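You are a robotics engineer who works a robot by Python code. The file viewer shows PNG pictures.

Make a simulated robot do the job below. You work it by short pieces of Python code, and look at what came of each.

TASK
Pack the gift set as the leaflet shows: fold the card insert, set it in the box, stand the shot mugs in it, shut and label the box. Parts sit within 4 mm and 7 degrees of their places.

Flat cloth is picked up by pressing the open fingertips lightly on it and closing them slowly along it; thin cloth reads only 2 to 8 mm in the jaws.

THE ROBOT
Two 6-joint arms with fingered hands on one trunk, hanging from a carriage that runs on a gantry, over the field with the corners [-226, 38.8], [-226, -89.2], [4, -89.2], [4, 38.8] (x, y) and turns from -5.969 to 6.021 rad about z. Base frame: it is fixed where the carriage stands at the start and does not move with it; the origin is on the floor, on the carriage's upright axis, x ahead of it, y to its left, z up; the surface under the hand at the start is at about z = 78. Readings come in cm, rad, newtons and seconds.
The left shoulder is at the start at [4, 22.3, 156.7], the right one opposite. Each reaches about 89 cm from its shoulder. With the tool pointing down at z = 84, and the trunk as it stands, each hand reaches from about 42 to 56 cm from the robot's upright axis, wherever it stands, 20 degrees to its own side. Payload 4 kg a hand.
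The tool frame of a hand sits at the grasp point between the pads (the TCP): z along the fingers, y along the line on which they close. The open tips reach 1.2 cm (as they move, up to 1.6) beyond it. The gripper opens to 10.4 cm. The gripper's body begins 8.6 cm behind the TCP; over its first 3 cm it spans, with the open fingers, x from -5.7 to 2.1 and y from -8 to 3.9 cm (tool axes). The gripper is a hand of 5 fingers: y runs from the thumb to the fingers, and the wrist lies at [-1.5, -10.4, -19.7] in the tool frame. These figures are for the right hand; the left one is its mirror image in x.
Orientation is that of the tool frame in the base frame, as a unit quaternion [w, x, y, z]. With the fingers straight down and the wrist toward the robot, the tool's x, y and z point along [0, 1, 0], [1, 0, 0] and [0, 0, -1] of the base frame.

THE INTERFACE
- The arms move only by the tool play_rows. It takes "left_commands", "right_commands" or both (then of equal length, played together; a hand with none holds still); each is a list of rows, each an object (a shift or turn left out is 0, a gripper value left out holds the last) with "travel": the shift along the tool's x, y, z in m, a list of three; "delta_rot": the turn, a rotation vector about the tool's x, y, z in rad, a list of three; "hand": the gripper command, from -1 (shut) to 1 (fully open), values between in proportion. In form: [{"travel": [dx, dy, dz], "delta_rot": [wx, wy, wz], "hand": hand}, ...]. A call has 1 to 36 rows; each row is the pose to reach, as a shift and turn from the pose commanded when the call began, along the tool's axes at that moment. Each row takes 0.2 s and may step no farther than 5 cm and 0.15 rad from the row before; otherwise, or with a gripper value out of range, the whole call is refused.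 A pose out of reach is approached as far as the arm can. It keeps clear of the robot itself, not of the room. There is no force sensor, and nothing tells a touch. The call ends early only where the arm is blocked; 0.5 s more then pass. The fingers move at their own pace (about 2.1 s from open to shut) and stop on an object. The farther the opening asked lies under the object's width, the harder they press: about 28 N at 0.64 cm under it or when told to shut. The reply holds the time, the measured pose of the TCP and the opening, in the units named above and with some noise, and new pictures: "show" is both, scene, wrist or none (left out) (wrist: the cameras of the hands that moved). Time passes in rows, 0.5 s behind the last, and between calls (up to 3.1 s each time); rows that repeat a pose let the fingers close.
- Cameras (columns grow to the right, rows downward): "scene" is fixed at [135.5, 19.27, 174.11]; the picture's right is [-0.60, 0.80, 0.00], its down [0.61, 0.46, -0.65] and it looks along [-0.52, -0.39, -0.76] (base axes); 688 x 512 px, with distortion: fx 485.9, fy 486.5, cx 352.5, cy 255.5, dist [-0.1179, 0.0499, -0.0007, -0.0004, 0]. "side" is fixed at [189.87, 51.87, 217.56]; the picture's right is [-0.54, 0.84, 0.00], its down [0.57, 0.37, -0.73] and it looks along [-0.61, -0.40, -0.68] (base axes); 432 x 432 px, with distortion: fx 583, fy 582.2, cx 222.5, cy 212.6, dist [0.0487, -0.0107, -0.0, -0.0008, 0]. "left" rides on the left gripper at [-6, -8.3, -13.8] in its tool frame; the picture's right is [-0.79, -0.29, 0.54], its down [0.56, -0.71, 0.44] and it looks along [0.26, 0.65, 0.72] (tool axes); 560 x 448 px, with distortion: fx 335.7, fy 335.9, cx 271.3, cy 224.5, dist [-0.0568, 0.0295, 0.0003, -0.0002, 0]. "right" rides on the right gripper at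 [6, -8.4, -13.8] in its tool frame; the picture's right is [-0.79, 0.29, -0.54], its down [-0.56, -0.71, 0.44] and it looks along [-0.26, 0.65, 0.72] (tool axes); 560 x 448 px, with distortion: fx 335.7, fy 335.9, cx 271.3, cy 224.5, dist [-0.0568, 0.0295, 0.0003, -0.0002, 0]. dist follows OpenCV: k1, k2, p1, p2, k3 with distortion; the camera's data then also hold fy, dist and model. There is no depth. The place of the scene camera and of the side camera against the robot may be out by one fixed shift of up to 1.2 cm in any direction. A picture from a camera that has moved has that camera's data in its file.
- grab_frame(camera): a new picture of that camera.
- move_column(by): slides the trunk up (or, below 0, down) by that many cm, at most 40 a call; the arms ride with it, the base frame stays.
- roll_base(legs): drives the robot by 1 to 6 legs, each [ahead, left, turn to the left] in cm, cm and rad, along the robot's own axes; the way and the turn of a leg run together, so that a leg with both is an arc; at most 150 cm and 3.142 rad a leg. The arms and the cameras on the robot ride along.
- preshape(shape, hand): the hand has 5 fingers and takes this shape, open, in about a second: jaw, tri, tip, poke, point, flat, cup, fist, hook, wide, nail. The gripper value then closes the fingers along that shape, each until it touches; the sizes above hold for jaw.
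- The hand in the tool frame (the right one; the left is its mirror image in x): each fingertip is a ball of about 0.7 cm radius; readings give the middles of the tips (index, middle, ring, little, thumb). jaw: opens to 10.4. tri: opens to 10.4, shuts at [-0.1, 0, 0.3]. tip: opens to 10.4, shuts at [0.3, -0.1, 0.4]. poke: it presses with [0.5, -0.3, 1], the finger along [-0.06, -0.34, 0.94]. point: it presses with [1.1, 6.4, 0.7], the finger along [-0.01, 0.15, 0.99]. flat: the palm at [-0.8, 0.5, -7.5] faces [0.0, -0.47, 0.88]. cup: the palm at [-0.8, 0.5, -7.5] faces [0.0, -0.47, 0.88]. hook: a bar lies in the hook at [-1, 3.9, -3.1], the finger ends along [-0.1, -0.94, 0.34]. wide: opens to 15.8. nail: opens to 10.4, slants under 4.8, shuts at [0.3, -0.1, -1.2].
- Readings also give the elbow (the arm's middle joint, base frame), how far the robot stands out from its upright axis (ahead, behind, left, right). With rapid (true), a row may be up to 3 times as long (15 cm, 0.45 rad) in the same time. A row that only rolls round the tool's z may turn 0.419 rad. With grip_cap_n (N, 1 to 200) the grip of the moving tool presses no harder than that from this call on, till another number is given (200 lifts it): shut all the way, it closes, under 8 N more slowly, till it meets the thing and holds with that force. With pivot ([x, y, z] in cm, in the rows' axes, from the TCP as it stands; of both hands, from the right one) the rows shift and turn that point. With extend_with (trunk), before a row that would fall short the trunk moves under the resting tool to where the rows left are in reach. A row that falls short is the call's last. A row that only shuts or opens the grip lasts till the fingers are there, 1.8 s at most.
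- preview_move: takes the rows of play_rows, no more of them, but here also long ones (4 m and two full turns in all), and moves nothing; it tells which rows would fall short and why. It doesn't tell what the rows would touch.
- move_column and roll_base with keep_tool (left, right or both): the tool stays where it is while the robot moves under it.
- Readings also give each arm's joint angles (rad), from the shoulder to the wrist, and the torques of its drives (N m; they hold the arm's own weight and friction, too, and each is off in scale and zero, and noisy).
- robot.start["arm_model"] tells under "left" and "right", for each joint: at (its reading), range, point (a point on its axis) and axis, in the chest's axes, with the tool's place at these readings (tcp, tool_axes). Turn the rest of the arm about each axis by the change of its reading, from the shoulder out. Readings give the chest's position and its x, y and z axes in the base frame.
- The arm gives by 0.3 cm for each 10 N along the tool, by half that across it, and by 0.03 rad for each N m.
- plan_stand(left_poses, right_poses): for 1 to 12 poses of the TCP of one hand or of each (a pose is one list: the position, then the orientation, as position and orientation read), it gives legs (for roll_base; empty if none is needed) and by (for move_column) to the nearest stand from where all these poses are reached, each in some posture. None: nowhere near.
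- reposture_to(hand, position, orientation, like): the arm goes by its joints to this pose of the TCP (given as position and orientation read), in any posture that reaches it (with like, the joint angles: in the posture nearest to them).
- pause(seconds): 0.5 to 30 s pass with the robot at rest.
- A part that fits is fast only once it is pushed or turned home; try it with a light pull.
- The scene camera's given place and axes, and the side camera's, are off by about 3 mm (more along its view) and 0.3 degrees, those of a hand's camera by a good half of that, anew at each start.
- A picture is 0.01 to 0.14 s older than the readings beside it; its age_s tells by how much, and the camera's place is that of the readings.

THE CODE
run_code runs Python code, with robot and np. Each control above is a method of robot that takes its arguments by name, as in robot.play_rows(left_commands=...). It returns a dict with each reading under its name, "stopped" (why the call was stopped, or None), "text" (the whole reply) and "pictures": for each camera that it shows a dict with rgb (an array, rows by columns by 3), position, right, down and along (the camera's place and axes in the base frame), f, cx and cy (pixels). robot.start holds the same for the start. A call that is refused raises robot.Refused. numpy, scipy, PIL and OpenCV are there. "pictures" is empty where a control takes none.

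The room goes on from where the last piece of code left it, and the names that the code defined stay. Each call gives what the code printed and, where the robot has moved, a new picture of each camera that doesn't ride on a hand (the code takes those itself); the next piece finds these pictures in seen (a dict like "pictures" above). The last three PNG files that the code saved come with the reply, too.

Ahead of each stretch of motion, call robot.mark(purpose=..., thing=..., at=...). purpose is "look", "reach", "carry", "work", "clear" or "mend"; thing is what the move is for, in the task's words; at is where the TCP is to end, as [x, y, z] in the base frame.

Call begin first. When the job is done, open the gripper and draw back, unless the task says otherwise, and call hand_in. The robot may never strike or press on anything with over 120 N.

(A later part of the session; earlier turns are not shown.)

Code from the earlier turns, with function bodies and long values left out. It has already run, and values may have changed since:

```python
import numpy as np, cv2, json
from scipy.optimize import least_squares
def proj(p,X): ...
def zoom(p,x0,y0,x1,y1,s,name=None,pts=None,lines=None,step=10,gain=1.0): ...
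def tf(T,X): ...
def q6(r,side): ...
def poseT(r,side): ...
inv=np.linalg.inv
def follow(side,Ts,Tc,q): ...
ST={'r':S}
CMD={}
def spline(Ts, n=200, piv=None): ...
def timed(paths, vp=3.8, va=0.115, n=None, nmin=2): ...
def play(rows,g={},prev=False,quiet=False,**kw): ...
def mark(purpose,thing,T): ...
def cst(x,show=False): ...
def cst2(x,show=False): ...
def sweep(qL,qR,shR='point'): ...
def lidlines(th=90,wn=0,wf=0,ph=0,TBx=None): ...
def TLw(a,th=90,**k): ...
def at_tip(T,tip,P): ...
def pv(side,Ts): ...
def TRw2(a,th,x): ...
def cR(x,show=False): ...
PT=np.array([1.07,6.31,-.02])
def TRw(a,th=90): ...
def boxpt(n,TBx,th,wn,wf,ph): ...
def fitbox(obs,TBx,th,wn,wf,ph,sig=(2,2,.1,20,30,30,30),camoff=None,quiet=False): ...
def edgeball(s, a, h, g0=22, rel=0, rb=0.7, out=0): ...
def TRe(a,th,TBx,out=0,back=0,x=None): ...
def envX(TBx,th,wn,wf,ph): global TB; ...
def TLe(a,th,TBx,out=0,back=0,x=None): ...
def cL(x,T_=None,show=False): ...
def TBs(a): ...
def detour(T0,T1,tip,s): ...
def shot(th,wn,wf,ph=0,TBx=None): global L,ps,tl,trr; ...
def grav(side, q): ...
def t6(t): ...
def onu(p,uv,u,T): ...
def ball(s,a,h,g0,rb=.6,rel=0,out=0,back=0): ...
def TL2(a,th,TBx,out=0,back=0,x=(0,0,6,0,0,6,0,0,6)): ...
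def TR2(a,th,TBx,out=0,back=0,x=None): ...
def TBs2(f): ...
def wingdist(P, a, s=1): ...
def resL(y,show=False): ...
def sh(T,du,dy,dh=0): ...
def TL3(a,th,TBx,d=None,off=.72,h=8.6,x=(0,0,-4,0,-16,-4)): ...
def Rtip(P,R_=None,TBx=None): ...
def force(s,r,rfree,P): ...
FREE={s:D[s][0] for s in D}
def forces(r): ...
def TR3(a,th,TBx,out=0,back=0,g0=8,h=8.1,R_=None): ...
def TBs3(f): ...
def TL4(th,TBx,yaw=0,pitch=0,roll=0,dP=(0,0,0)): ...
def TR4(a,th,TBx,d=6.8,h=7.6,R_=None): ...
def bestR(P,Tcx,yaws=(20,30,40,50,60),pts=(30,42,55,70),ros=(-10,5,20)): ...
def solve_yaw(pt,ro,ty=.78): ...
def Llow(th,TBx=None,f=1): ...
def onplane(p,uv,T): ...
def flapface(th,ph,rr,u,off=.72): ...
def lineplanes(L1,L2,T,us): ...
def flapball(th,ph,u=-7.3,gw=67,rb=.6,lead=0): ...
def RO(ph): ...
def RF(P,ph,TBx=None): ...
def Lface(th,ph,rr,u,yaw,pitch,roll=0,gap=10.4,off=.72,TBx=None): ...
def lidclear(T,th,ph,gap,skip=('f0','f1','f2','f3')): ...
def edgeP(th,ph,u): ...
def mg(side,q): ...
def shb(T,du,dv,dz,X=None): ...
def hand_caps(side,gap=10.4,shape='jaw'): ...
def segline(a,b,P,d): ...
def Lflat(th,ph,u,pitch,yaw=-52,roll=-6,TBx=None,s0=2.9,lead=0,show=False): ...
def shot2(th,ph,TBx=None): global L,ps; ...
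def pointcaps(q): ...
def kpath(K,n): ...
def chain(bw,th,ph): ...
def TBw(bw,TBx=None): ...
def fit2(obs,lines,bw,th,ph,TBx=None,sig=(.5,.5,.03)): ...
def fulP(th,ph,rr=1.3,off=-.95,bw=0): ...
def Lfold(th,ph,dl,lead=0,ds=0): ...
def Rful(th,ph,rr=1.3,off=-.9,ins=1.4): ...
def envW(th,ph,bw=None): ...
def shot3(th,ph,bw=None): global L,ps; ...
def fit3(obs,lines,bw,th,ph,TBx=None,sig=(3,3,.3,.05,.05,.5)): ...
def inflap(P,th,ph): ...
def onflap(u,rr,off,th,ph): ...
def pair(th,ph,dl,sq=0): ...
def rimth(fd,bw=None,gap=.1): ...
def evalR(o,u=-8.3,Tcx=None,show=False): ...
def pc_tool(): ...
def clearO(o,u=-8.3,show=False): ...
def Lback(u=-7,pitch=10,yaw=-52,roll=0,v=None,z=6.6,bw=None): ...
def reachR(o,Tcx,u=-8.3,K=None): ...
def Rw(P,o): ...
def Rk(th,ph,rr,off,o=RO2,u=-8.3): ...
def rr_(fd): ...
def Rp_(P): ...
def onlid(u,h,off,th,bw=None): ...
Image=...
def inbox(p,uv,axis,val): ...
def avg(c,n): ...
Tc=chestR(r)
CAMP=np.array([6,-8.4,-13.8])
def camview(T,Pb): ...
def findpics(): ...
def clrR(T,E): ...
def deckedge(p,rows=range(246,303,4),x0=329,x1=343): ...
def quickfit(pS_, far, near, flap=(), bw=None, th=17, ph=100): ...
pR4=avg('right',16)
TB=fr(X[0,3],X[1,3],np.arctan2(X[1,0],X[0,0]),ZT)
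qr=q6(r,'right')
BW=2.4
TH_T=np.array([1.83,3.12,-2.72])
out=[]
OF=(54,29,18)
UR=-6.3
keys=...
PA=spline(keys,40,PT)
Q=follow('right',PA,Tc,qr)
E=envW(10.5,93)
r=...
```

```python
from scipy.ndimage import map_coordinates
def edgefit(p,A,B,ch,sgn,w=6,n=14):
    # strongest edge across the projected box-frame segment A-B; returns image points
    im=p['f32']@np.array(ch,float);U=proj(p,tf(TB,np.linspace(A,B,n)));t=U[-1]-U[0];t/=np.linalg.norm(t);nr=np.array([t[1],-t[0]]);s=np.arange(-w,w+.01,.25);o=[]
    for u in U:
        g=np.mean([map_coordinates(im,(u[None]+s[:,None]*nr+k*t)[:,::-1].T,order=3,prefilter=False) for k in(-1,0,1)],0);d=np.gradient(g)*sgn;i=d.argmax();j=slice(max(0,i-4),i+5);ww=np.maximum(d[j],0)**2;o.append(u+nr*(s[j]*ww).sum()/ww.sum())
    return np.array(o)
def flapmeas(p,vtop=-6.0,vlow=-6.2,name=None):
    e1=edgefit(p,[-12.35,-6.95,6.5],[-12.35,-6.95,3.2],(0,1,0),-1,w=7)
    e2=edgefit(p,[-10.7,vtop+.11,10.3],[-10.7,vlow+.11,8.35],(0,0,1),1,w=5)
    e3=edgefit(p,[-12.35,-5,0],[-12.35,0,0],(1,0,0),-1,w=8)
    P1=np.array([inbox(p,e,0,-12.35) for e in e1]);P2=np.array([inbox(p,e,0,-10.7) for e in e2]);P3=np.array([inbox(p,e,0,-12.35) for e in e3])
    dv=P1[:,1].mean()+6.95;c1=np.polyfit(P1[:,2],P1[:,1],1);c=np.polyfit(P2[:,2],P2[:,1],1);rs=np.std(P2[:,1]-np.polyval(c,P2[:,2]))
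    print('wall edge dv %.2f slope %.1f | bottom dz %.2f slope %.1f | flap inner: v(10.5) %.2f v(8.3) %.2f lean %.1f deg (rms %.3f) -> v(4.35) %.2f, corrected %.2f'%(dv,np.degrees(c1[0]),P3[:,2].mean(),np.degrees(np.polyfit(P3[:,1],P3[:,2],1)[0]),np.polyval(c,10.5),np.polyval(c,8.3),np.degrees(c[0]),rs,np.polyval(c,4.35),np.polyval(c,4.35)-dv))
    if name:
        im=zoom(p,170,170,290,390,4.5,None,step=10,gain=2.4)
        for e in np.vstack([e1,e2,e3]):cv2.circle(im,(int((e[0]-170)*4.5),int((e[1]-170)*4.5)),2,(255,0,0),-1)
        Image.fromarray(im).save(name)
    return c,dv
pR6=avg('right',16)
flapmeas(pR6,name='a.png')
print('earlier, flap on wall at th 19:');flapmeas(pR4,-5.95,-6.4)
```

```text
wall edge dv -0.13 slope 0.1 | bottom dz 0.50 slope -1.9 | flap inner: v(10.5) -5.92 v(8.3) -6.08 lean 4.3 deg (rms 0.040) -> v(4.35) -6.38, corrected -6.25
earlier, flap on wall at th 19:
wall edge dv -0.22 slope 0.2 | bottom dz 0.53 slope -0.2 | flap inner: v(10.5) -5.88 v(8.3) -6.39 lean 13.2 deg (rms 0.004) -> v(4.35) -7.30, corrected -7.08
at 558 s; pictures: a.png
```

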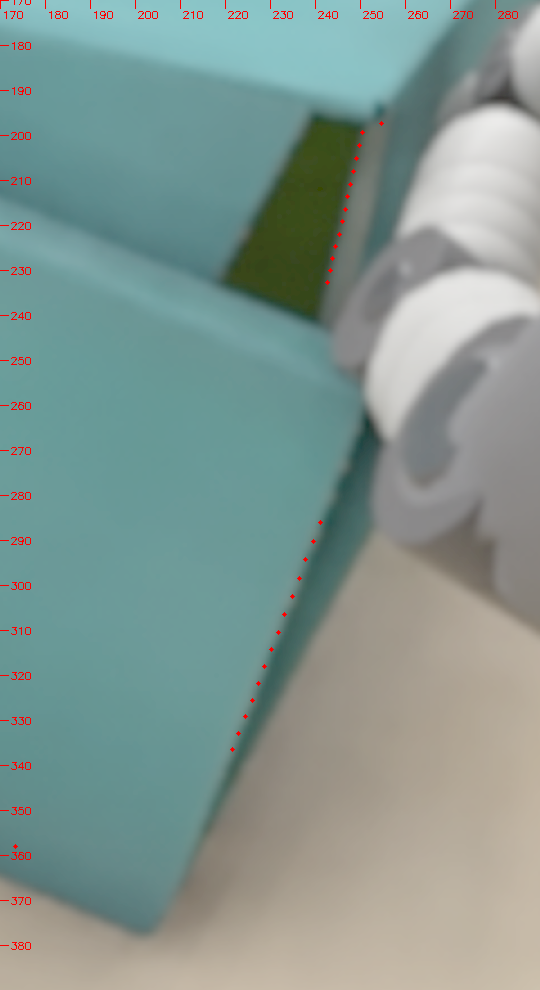

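```python
def flapmeas(p,vtop=-6.05,vlow=-6.2,ztop=9.95,zlow=8.05,name=None):
    e1=edgefit(p,[-12.35,-6.95,6.5],[-12.35,-6.95,3.2],(0,1,0),-1,w=7)
    e2=edgefit(p,[-10.7,vtop+.11,ztop],[-10.7,vlow+.11,zlow],(0,0,1),1,w=5,n=20)
    P1=np.array([inbox(p,e,0,-12.35) for e in e1]);P2=np.array([inbox(p,e,0,-10.7) for e in e2])
    dv=P1[:,1].mean()+6.95;c1=np.polyfit(P1[:,2],P1[:,1],1)
    c=least_squares(lambda c:(np.polyval(c,P2[:,2])-P2[:,1])/.01,np.polyfit(P2[:,2],P2[:,1],1),loss='cauchy').x;rs=np.median(np.abs(P2[:,1]-np.polyval(c,P2[:,2])))
    print('wall edge dv %.2f slope %.1f | flap inner: v(10.5) %.2f v(8.3) %.2f lean %.1f deg (mad %.3f) -> v(4.35) %.2f, corrected %.2f'%(dv,np.degrees(c1[0]),np.polyval(c,10.5),np.polyval(c,8.3),np.degrees(c[0]),rs,np.polyval(c,4.35),np.polyval(c,4.35)-dv))
    if name:
        im=zoom(p,170,170,290,390,4.5,None,step=10,gain=2.4)
        for e in np.vstack([e1,e2]):cv2.circle(im,(int((e[0]-170)*4.5),int((e[1]-170)*4.5)),2,(255,0,0),-1)
        Image.fromarray(np.hstack([im,zoom(avg('scene',10),320,215,360,314,10,None,step=10,gain=2.6)])).save(name)
    return c,dv
flapmeas(pR6)
def forces2():
    r=ST['r'];tl=tf(poseT(r,'left'),np.array(r['left_fingertips']));trr=tf(poseT(r,'right'),np.array(r['right_fingertips'][0]))
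    print('left',tf(inv(TB),tl[1:3]).round(2).tolist(),'right',tf(inv(TB),trr).round(2),r['right_fingertips'][0],r['right_fingertips'][4]);force('left',r,FREE['left'],tl[1]);force('right',r,FREE['right'],trr)
R0=CMD['right'].copy();L0=CMD['left'].copy()
mark('mend','card insert',shb(R0,0,.3,0))
r=play({'left':[shb(L0,0,-a,0) for a in(.1,.15)],'right':[shb(R0,0,a,0) for a in(.15,.3)]},quiet=True);forces2()
pR7=avg('right',16);flapmeas(pR7,-6.0,-6.1,name='a.png')
```

```text
wall edge dv -0.13 slope 0.1 | flap inner: v(10.5) -5.87 v(8.3) -6.11 lean 6.2 deg (mad 0.003) -> v(4.35) -6.54, corrected -6.41
left [[-5.81, 8.27, 7.35], [-3.15, 8.32, 7.3]] right [-6.2  -7.05  9.12] [1.08, 6.37, -0.06] [1.72, 3.08, -2.68]
left dt [ 1.5  -1.99 -0.31  0.4   0.62  0.05] F on thing (box axes) [-0.7 -5.8 -0.4]
right dt [-2.21 -3.17 -0.84 -0.13 -0.82 -0.09] F on thing (box axes) [ 1.6  3.8 -2.7]
wall edge dv -0.03 slope 0.2 | flap inner: v(10.5) -5.79 v(8.3) -6.03 lean 6.3 deg (mad 0.004) -> v(4.35) -6.46, corrected -6.43
at 559 s; pictures: scene, side, a.png
```

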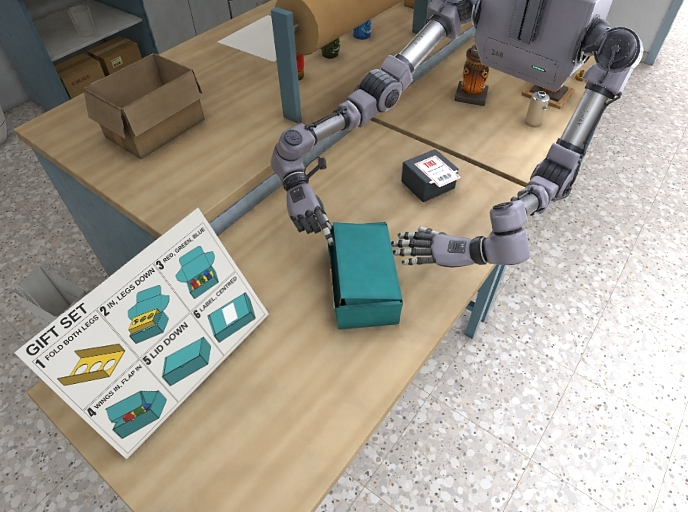

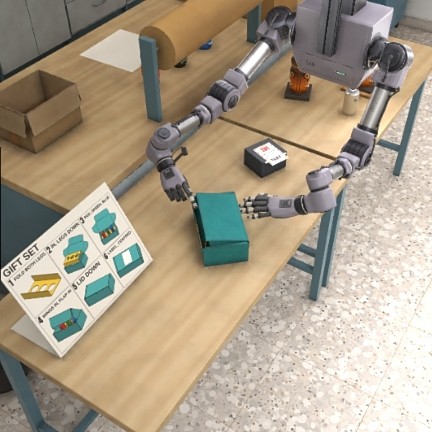

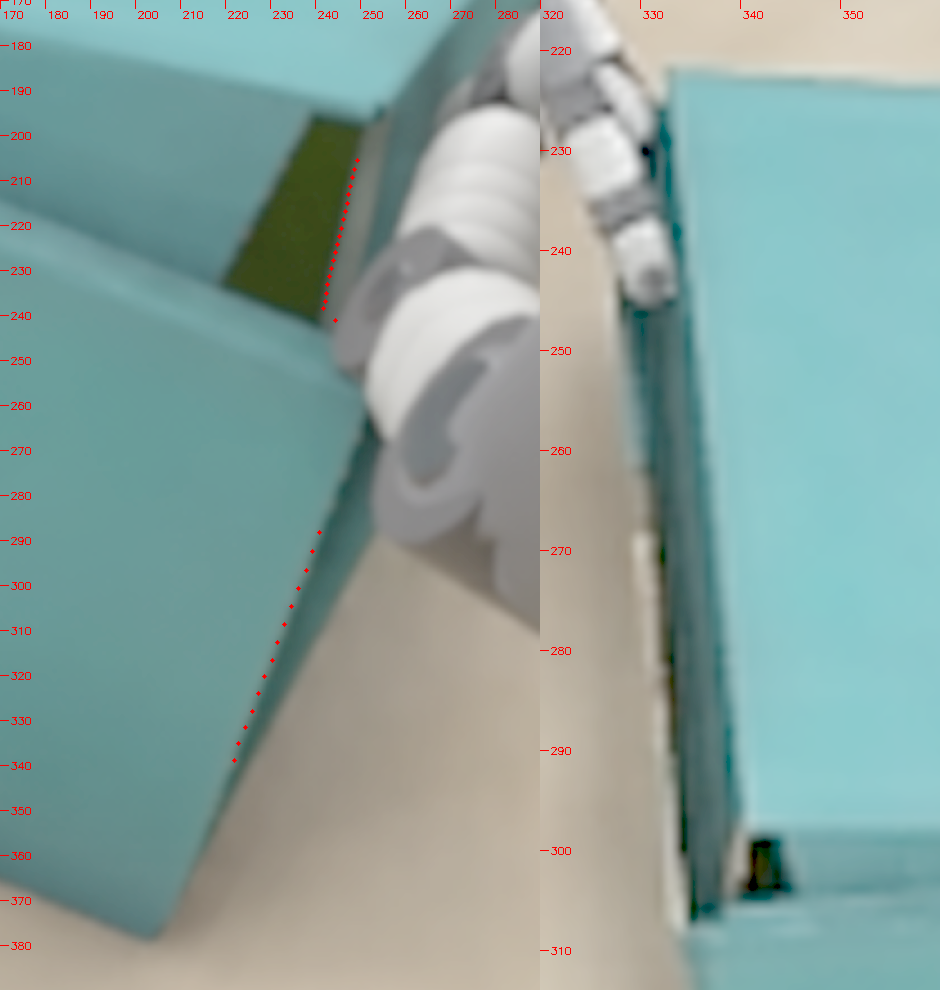

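```python
R0=CMD['right'].copy();L0=CMD['left'].copy()
mark('mend','card insert',shb(R0,0,.3,0))
r=play({'left':[shb(L0,0,-a,0) for a in(.05,.1)],'right':[shb(R0,0,a,0) for a in(.15,.3)]},quiet=True);forces2()
pR7=avg('right',16);flapmeas(pR7,-5.95,-6.0,zlow=8.2,name='a.png')
```

```text
left [[-5.67, 8.42, 7.12], [-2.95, 8.43, 7.05]] right [-6.27 -6.69  9.21] [1.27, 6.44, -0.01] [1.72, 3.08, -2.68]
left dt [ 1.88 -3.15  0.47  0.65  1.09  0.16] F on thing (box axes) [-0.5 -8.4  0.3]
right dt [-2.57 -4.14 -1.79 -0.01 -1.55 -0.24] F on thing (box axes) [ 0.7  6.4 -3.1]
wall edge dv 0.19 slope 0.2 | flap inner: v(10.5) -5.56 v(8.3) -5.77 lean 5.6 deg (mad 0.004) -> v(4.35) -6.16, corrected -6.34
at 560 s; pictures: scene, side, a.png
```

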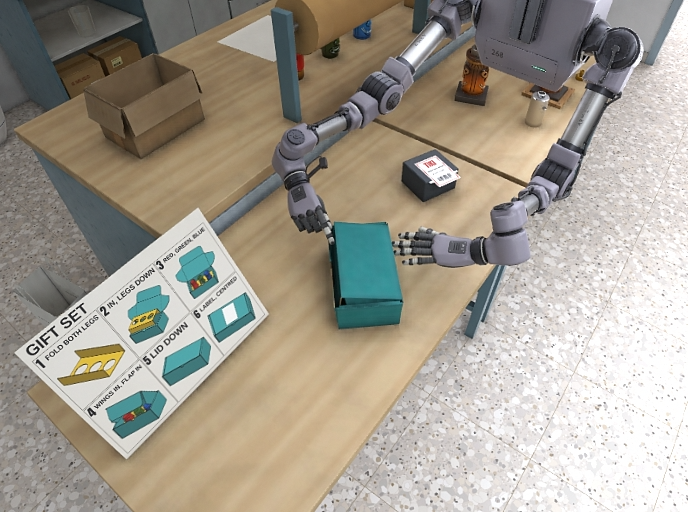

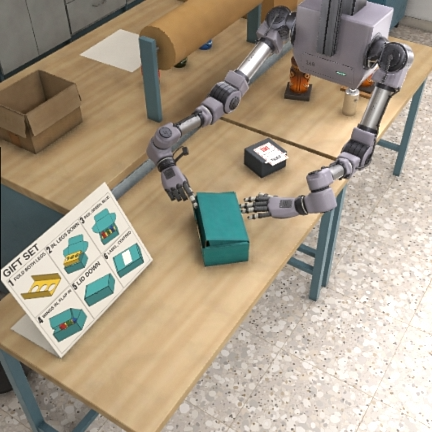

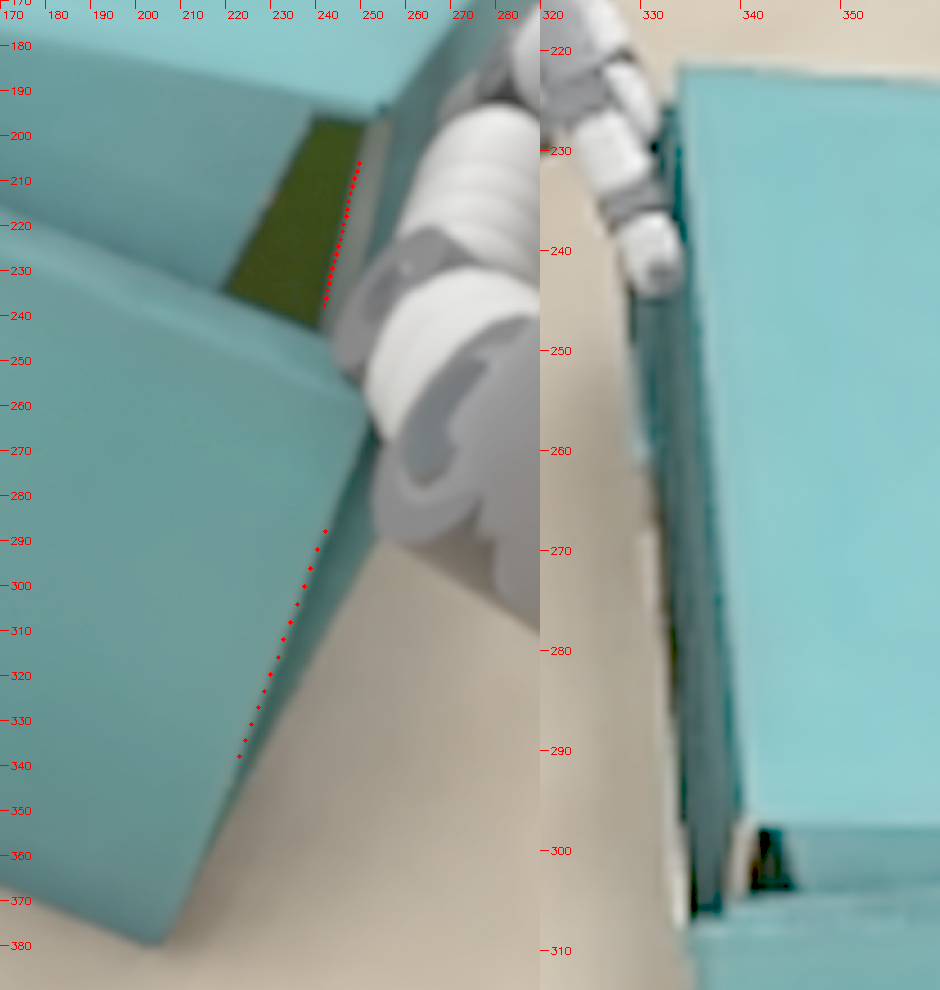

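```python
R0=CMD['right'].copy();L0=CMD['left'].copy()
mark('mend','card insert',shb(R0,0,.2,0))
r=play({'left':[shb(L0,0,-a,0) for a in(.1,.2)],'right':[shb(R0,0,a,0) for a in(.1,.2)]},quiet=True);forces2()
pR7=avg('right',16);flapmeas(pR7,-5.75,-5.8,zlow=8.3,name='a.png')
```

```text
left [[-5.59, 8.3, 7.46], [-3.05, 8.32, 7.17]] right [-6.3  -6.87  9.05] [1.08, 6.29, 0.08] [1.72, 3.08, -2.68]
left dt [ 3.18 -4.46 -0.1   0.49  1.34  0.27] F on thing (box axes) [ -0.4 -12.1  -1.2]
right dt [-3.88 -5.43 -1.48 -0.05 -1.93 -0.28] F on thing (box axes) [ 0.9  8.  -3.9]
wall edge dv 0.18 slope -0.0 | flap inner: v(10.5) -5.57 v(8.3) -5.71 lean 3.6 deg (mad 0.005) -> v(4.35) -5.96, corrected -6.14
at 560 s; pictures: scene, side, a.png
```

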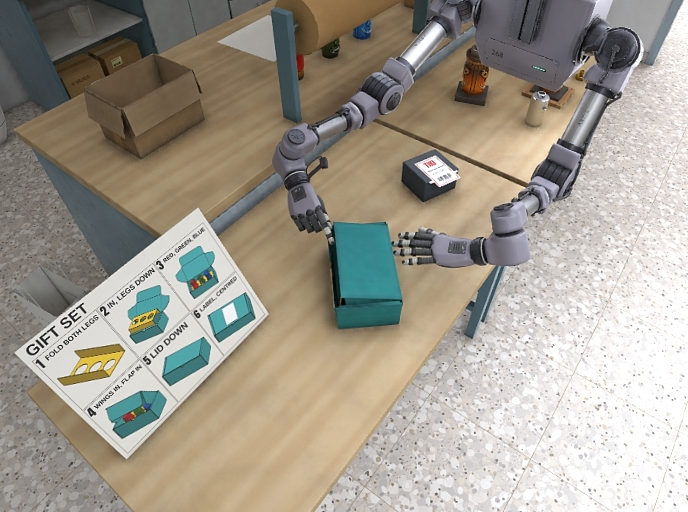

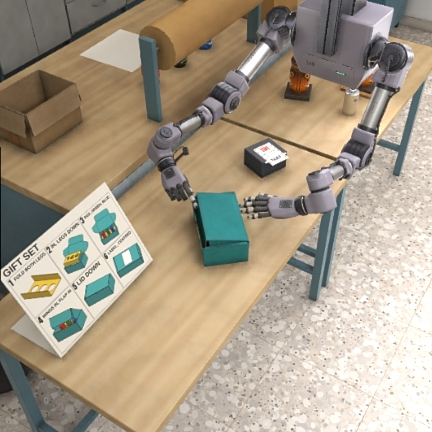

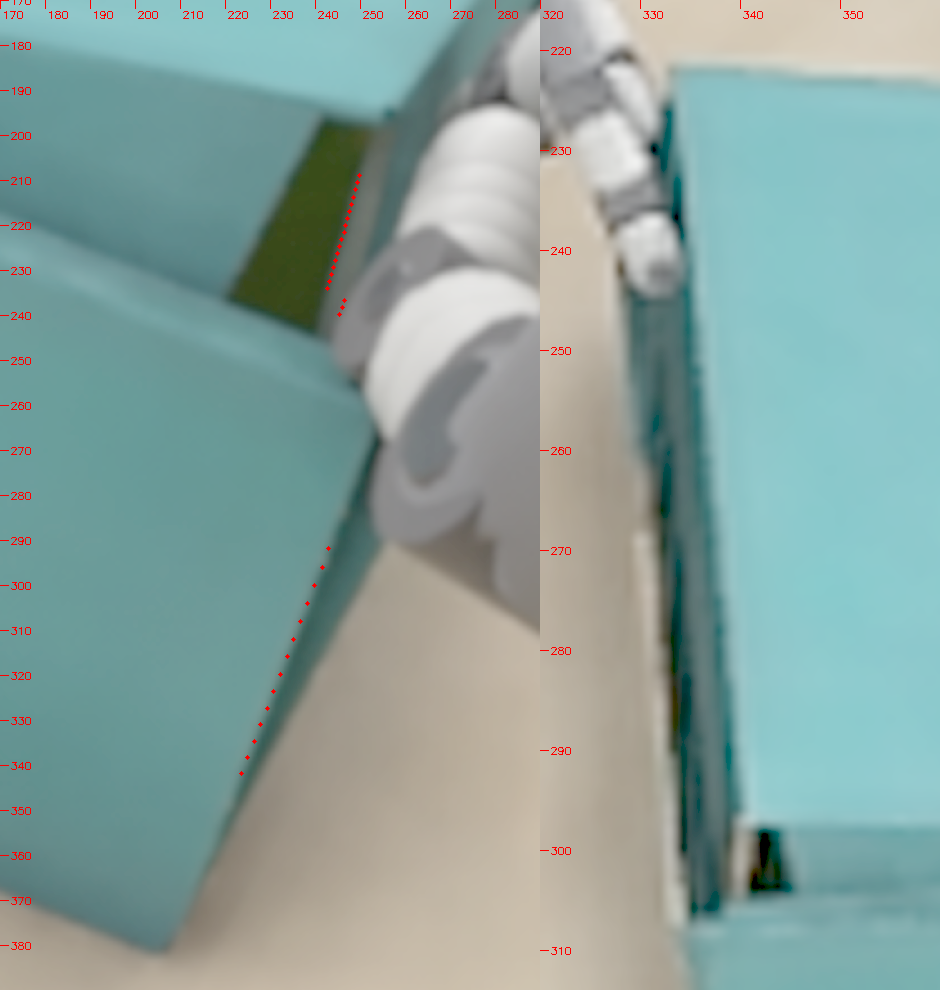

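```python
R0=CMD['right'].copy();L0=CMD['left'].copy()
mark('mend','card insert',shb(R0,0,.3,0))
r=play({'left':[shb(L0,0,-a,0) for a in(.1,.2)],'right':[shb(R0,0,a,0) for a in(.15,.3)]},quiet=True);forces2()
pR7=avg('right',16);flapmeas(pR7,-5.7,-5.7,zlow=8.5,name='a.png')
```

```text
left [[-5.58, 8.29, 7.47], [-3.03, 8.18, 7.16]] right [-6.33 -6.64  9.37] [1.15, 6.41, -0.17] [1.72, 3.08, -2.68]
left dt [ 3.73 -5.99  0.35  0.96  1.96  0.34] F on thing (box axes) [ -0.8 -16.5  -0.6]
right dt [-4.27 -6.87 -1.92  0.58 -2.88 -0.36] F on thing (box axes) [-0.1 11.9 -2.8]
wall edge dv 0.01 slope 0.1 | flap inner: v(10.5) -5.67 v(8.3) -5.46 lean -5.6 deg (mad 0.006) -> v(4.35) -5.07, corrected -5.07
at 561 s; pictures: scene, side, a.png
```

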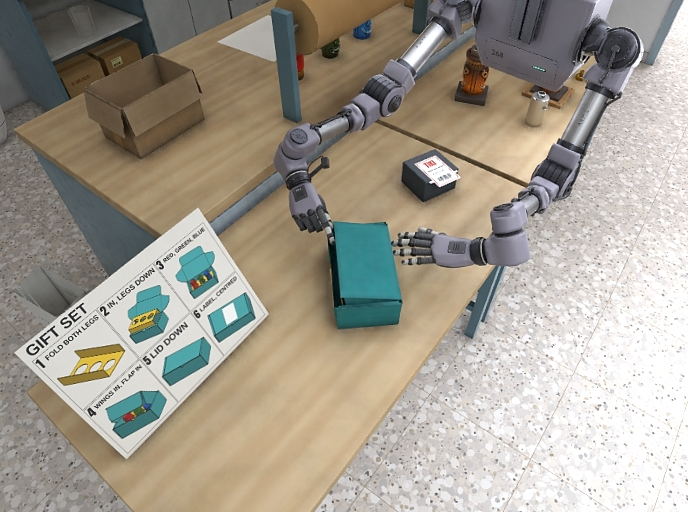

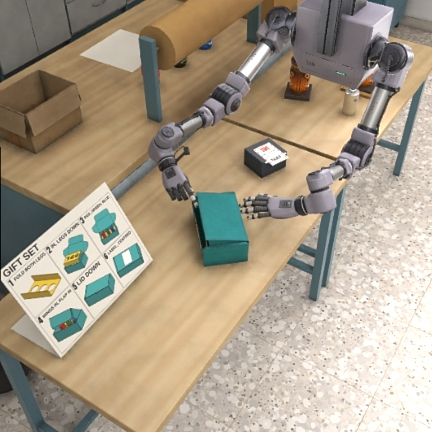

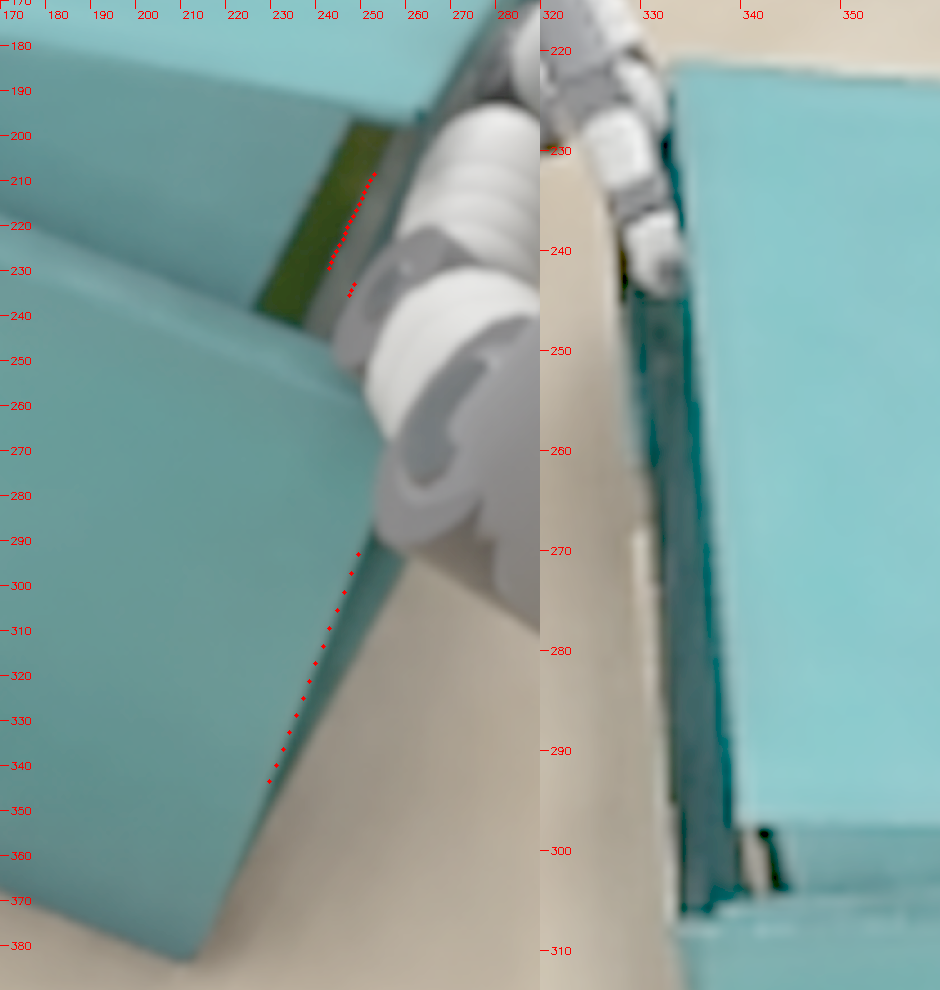

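```python
R0=CMD['right'].copy();L0=CMD['left'].copy()
KR=[(-.25,0),(-.4,.1),(-.33,.6),(-.2,1.1),(-.05,1.6),(.1,2.0)];KL_=[.15,.3,.35,.35,.35,.35]
PRs=[shb(R0,0,a,b) for a,b in KR];PLs=[shb(L0,0,a,0) for a in KL_]
print(follow('right',PRs,Tc,q6(ST['r'],'right')).round(2))
mark('mend','card insert',PRs[-1])
r=play({'left':PLs,'right':PRs},quiet=True);print('reach' in r['text']);forces2()
pS8=avg('scene',24);pR8=avg('right',16)
Image.fromarray(np.hstack([zoom(pS8,320,215,360,315,10,None,step=10,gain=2.6),zoom(pR8,190,170,290,313,7,None,step=10,gain=2.8)[:1000]])).save('a.png')
```

```text
[[ 0.92  0.13  0.72  1.21 -1.28 -1.03]
 [ 0.92  0.14  0.71  1.22 -1.28 -1.03]
 [ 0.91  0.13  0.75  1.21 -1.29 -1.  ]
 [ 0.9   0.13  0.79  1.2  -1.3  -0.98]
 [ 0.88  0.13  0.83  1.2  -1.31 -0.95]
 [ 0.87  0.13  0.86  1.19 -1.31 -0.93]]
False
left [[-5.7, 8.06, 7.35], [-3.07, 8.07, 7.03]] right [-6.43 -6.32 11.3 ] [1.15, 6.32, -0.12] [1.72, 3.08, -2.68]
left dt [ 2.84 -4.13  0.72  0.56  1.21  0.19] F on thing (box axes) [-0.3 -9.4  0.2]
right dt [-2.75 -3.26 -1.94  0.05 -1.69 -0.24] F on thing (box axes) [-0.6  6.4 -3.1]
at 563 s; pictures: scene, side, a.png
```

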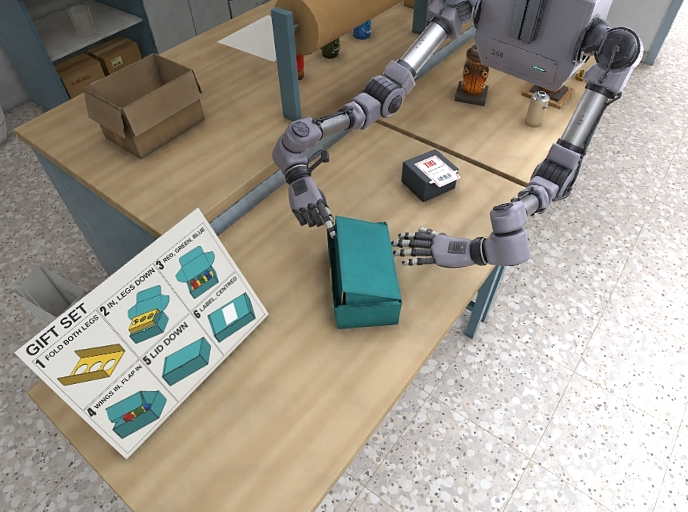

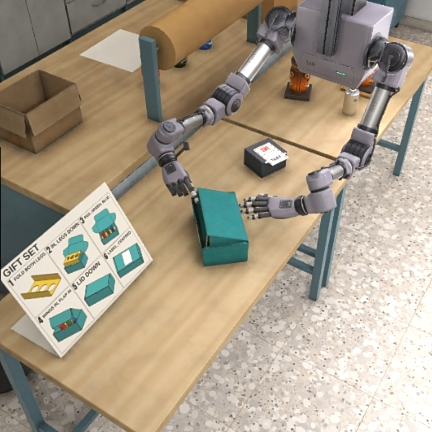

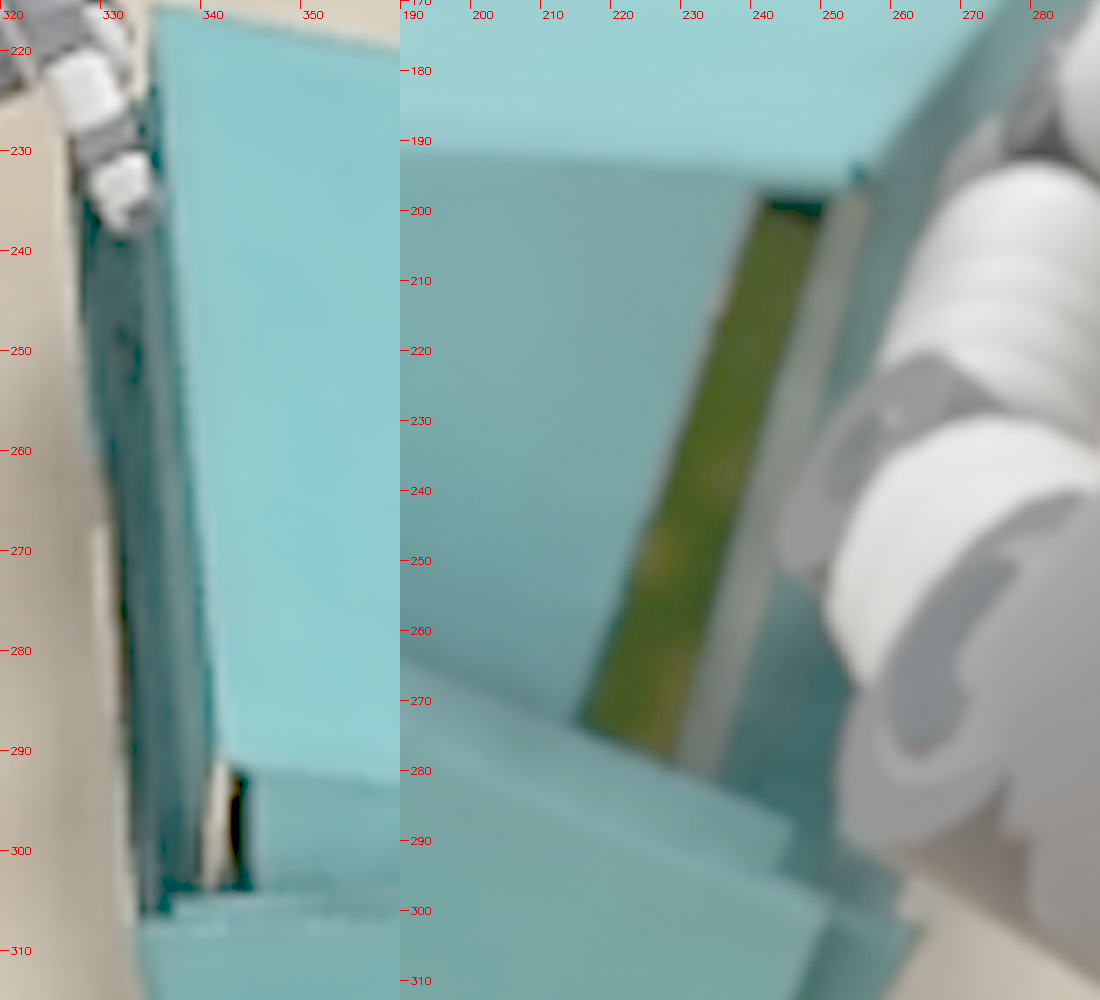

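```python
R0=CMD['right'].copy();L0=CMD['left'].copy()
PRs=[shb(R0,0,a,b) for a,b in[(-.3,0),(-.65,0),(-1.0,.1)]];PLs=[shb(L0,0,a,0) for a in(.1,.25,.4)]
print(follow('right',PRs,Tc,q6(ST['r'],'right'))[-1])
mark('mend','card insert',PRs[-1])
r=play({'left':PLs,'right':PRs},quiet=True);print('reach' in r['text']);forces2()
pS9=avg('scene',24);pR9=avg('right',24);pD9=avg('side',24)
Image.fromarray(np.hstack([zoom(pS9,320,215,360,315,10,None,step=10,gain=2.6),zoom(pR9,190,170,290,313,7,None,step=10,gain=2.8)[:1000]])).save('a.png')
Image.fromarray(np.hstack([zoom(pS9,330,286,352,312,34,None,step=5,gain=3),zoom(pD9,196,228,216,254,34,None,step=5,gain=3)])).save('b.png')
zoom(pR9,0,120,320,430,3.4,'c.png',step=20,gain=1.6)
```

```text
[ 0.93  0.14  0.76  1.2  -1.31 -0.98]
False
left [[-5.55, 8.06, 7.66], [-2.93, 8.15, 7.08]] right [-6.52 -6.67 10.88] [1.12, 6.0, 0.04] [1.72, 3.08, -2.68]
left dt [ 0.26 -1.23  0.15  0.09  0.08  0.07] F on thing (box axes) [-0.5 -2.1 -0.4]
right dt [ 0.55  0.09 -1.06 -0.62  0.15 -0.06] F on thing (box axes) [ 0.4 -1.1 -2.2]
at 564 s; pictures: scene, side, a.png, b.png, c.png
```

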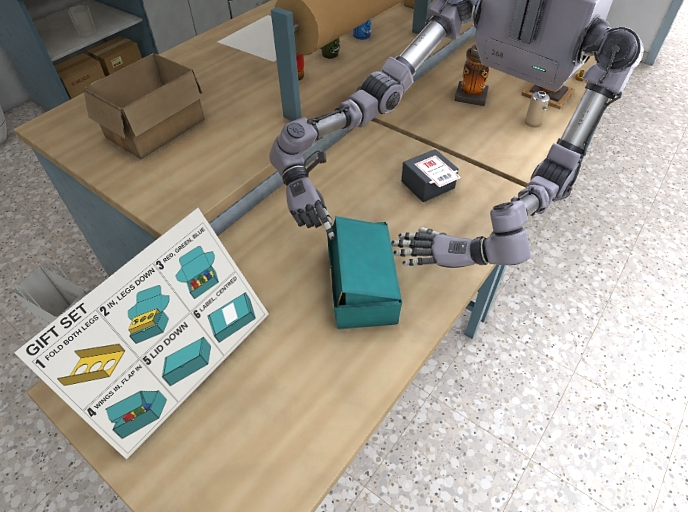

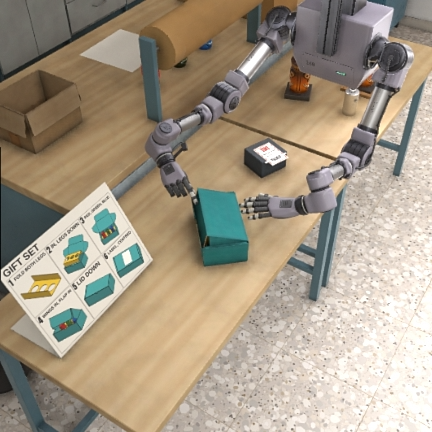

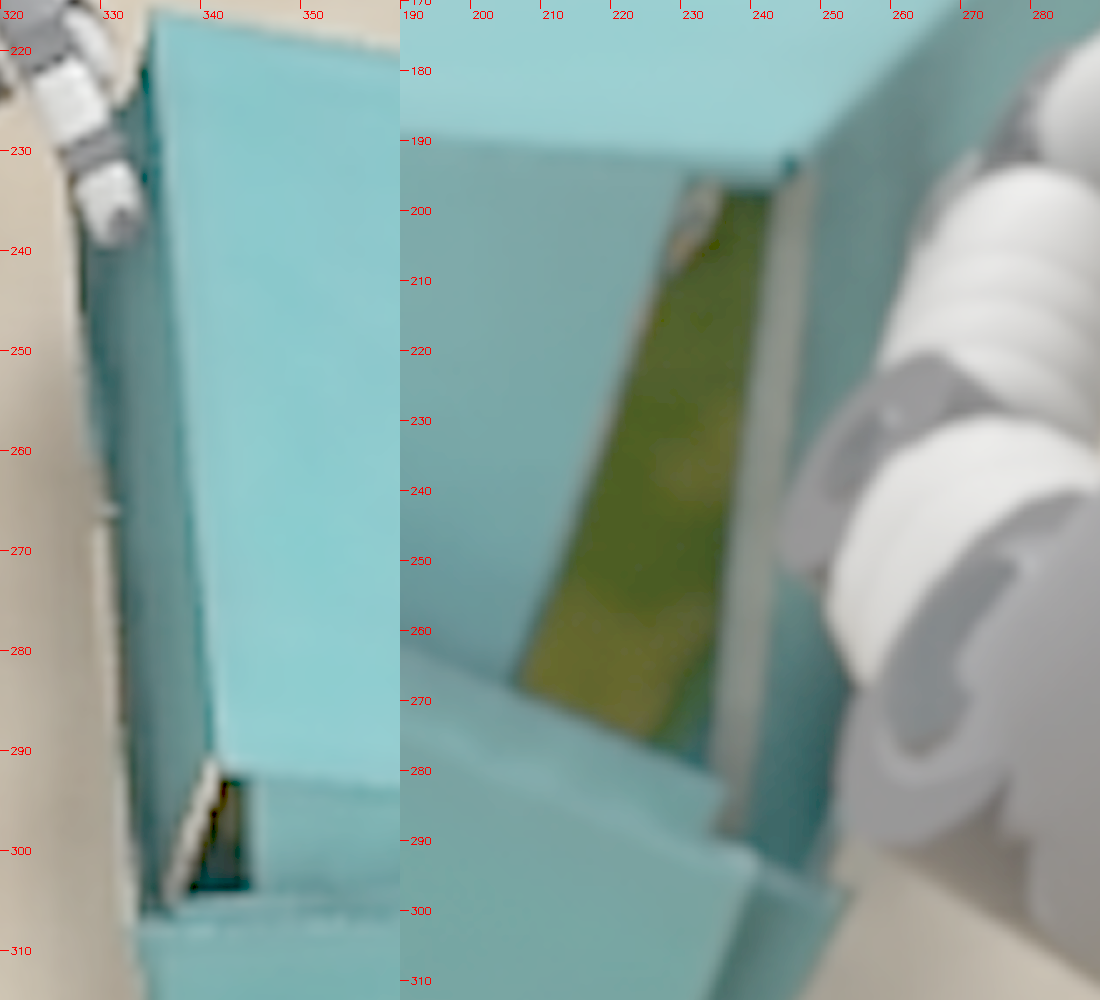

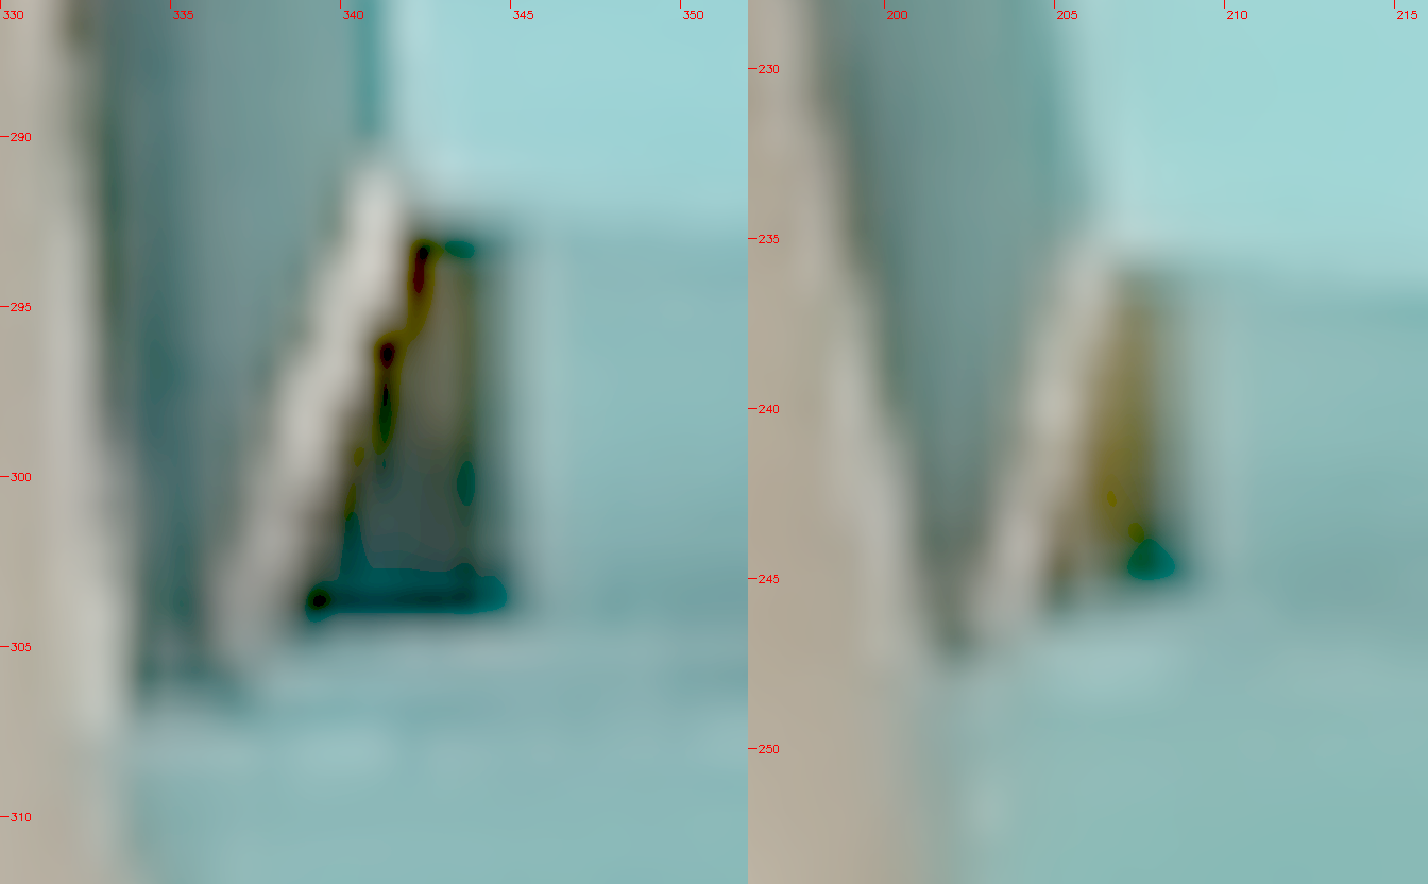

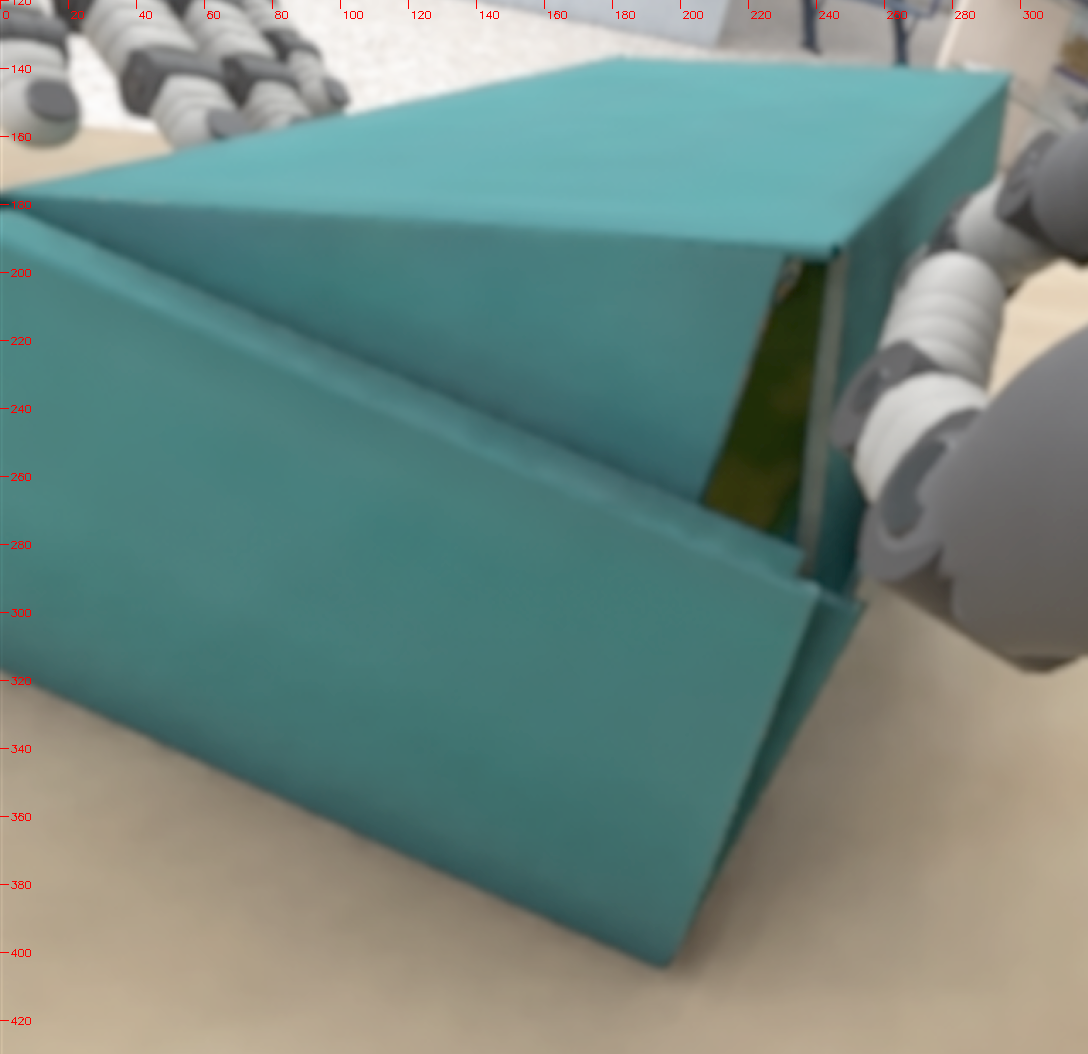

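```python
a=zoom(pS9,325,280,365,335,12,None,step=5,gain=1.6);b=zoom(pS9,375,280,415,335,12,None,step=5,gain=1.6);c=zoom(pS9,320,208,400,240,12,None,step=5,gain=1.6)
Image.fromarray(np.vstack([np.hstack([a,b]),c])).save('a.png')
p2=dict(pR9);f=pR9['f32'];p2['rgb']=np.clip(f*np.array([6,6,6]),0,255).astype(np.uint8)
zoom(p2,200,188,250,288,10,'b.png',step=5,gain=1)
```

```text
at 564 s; pictures: a.png, b.png
```

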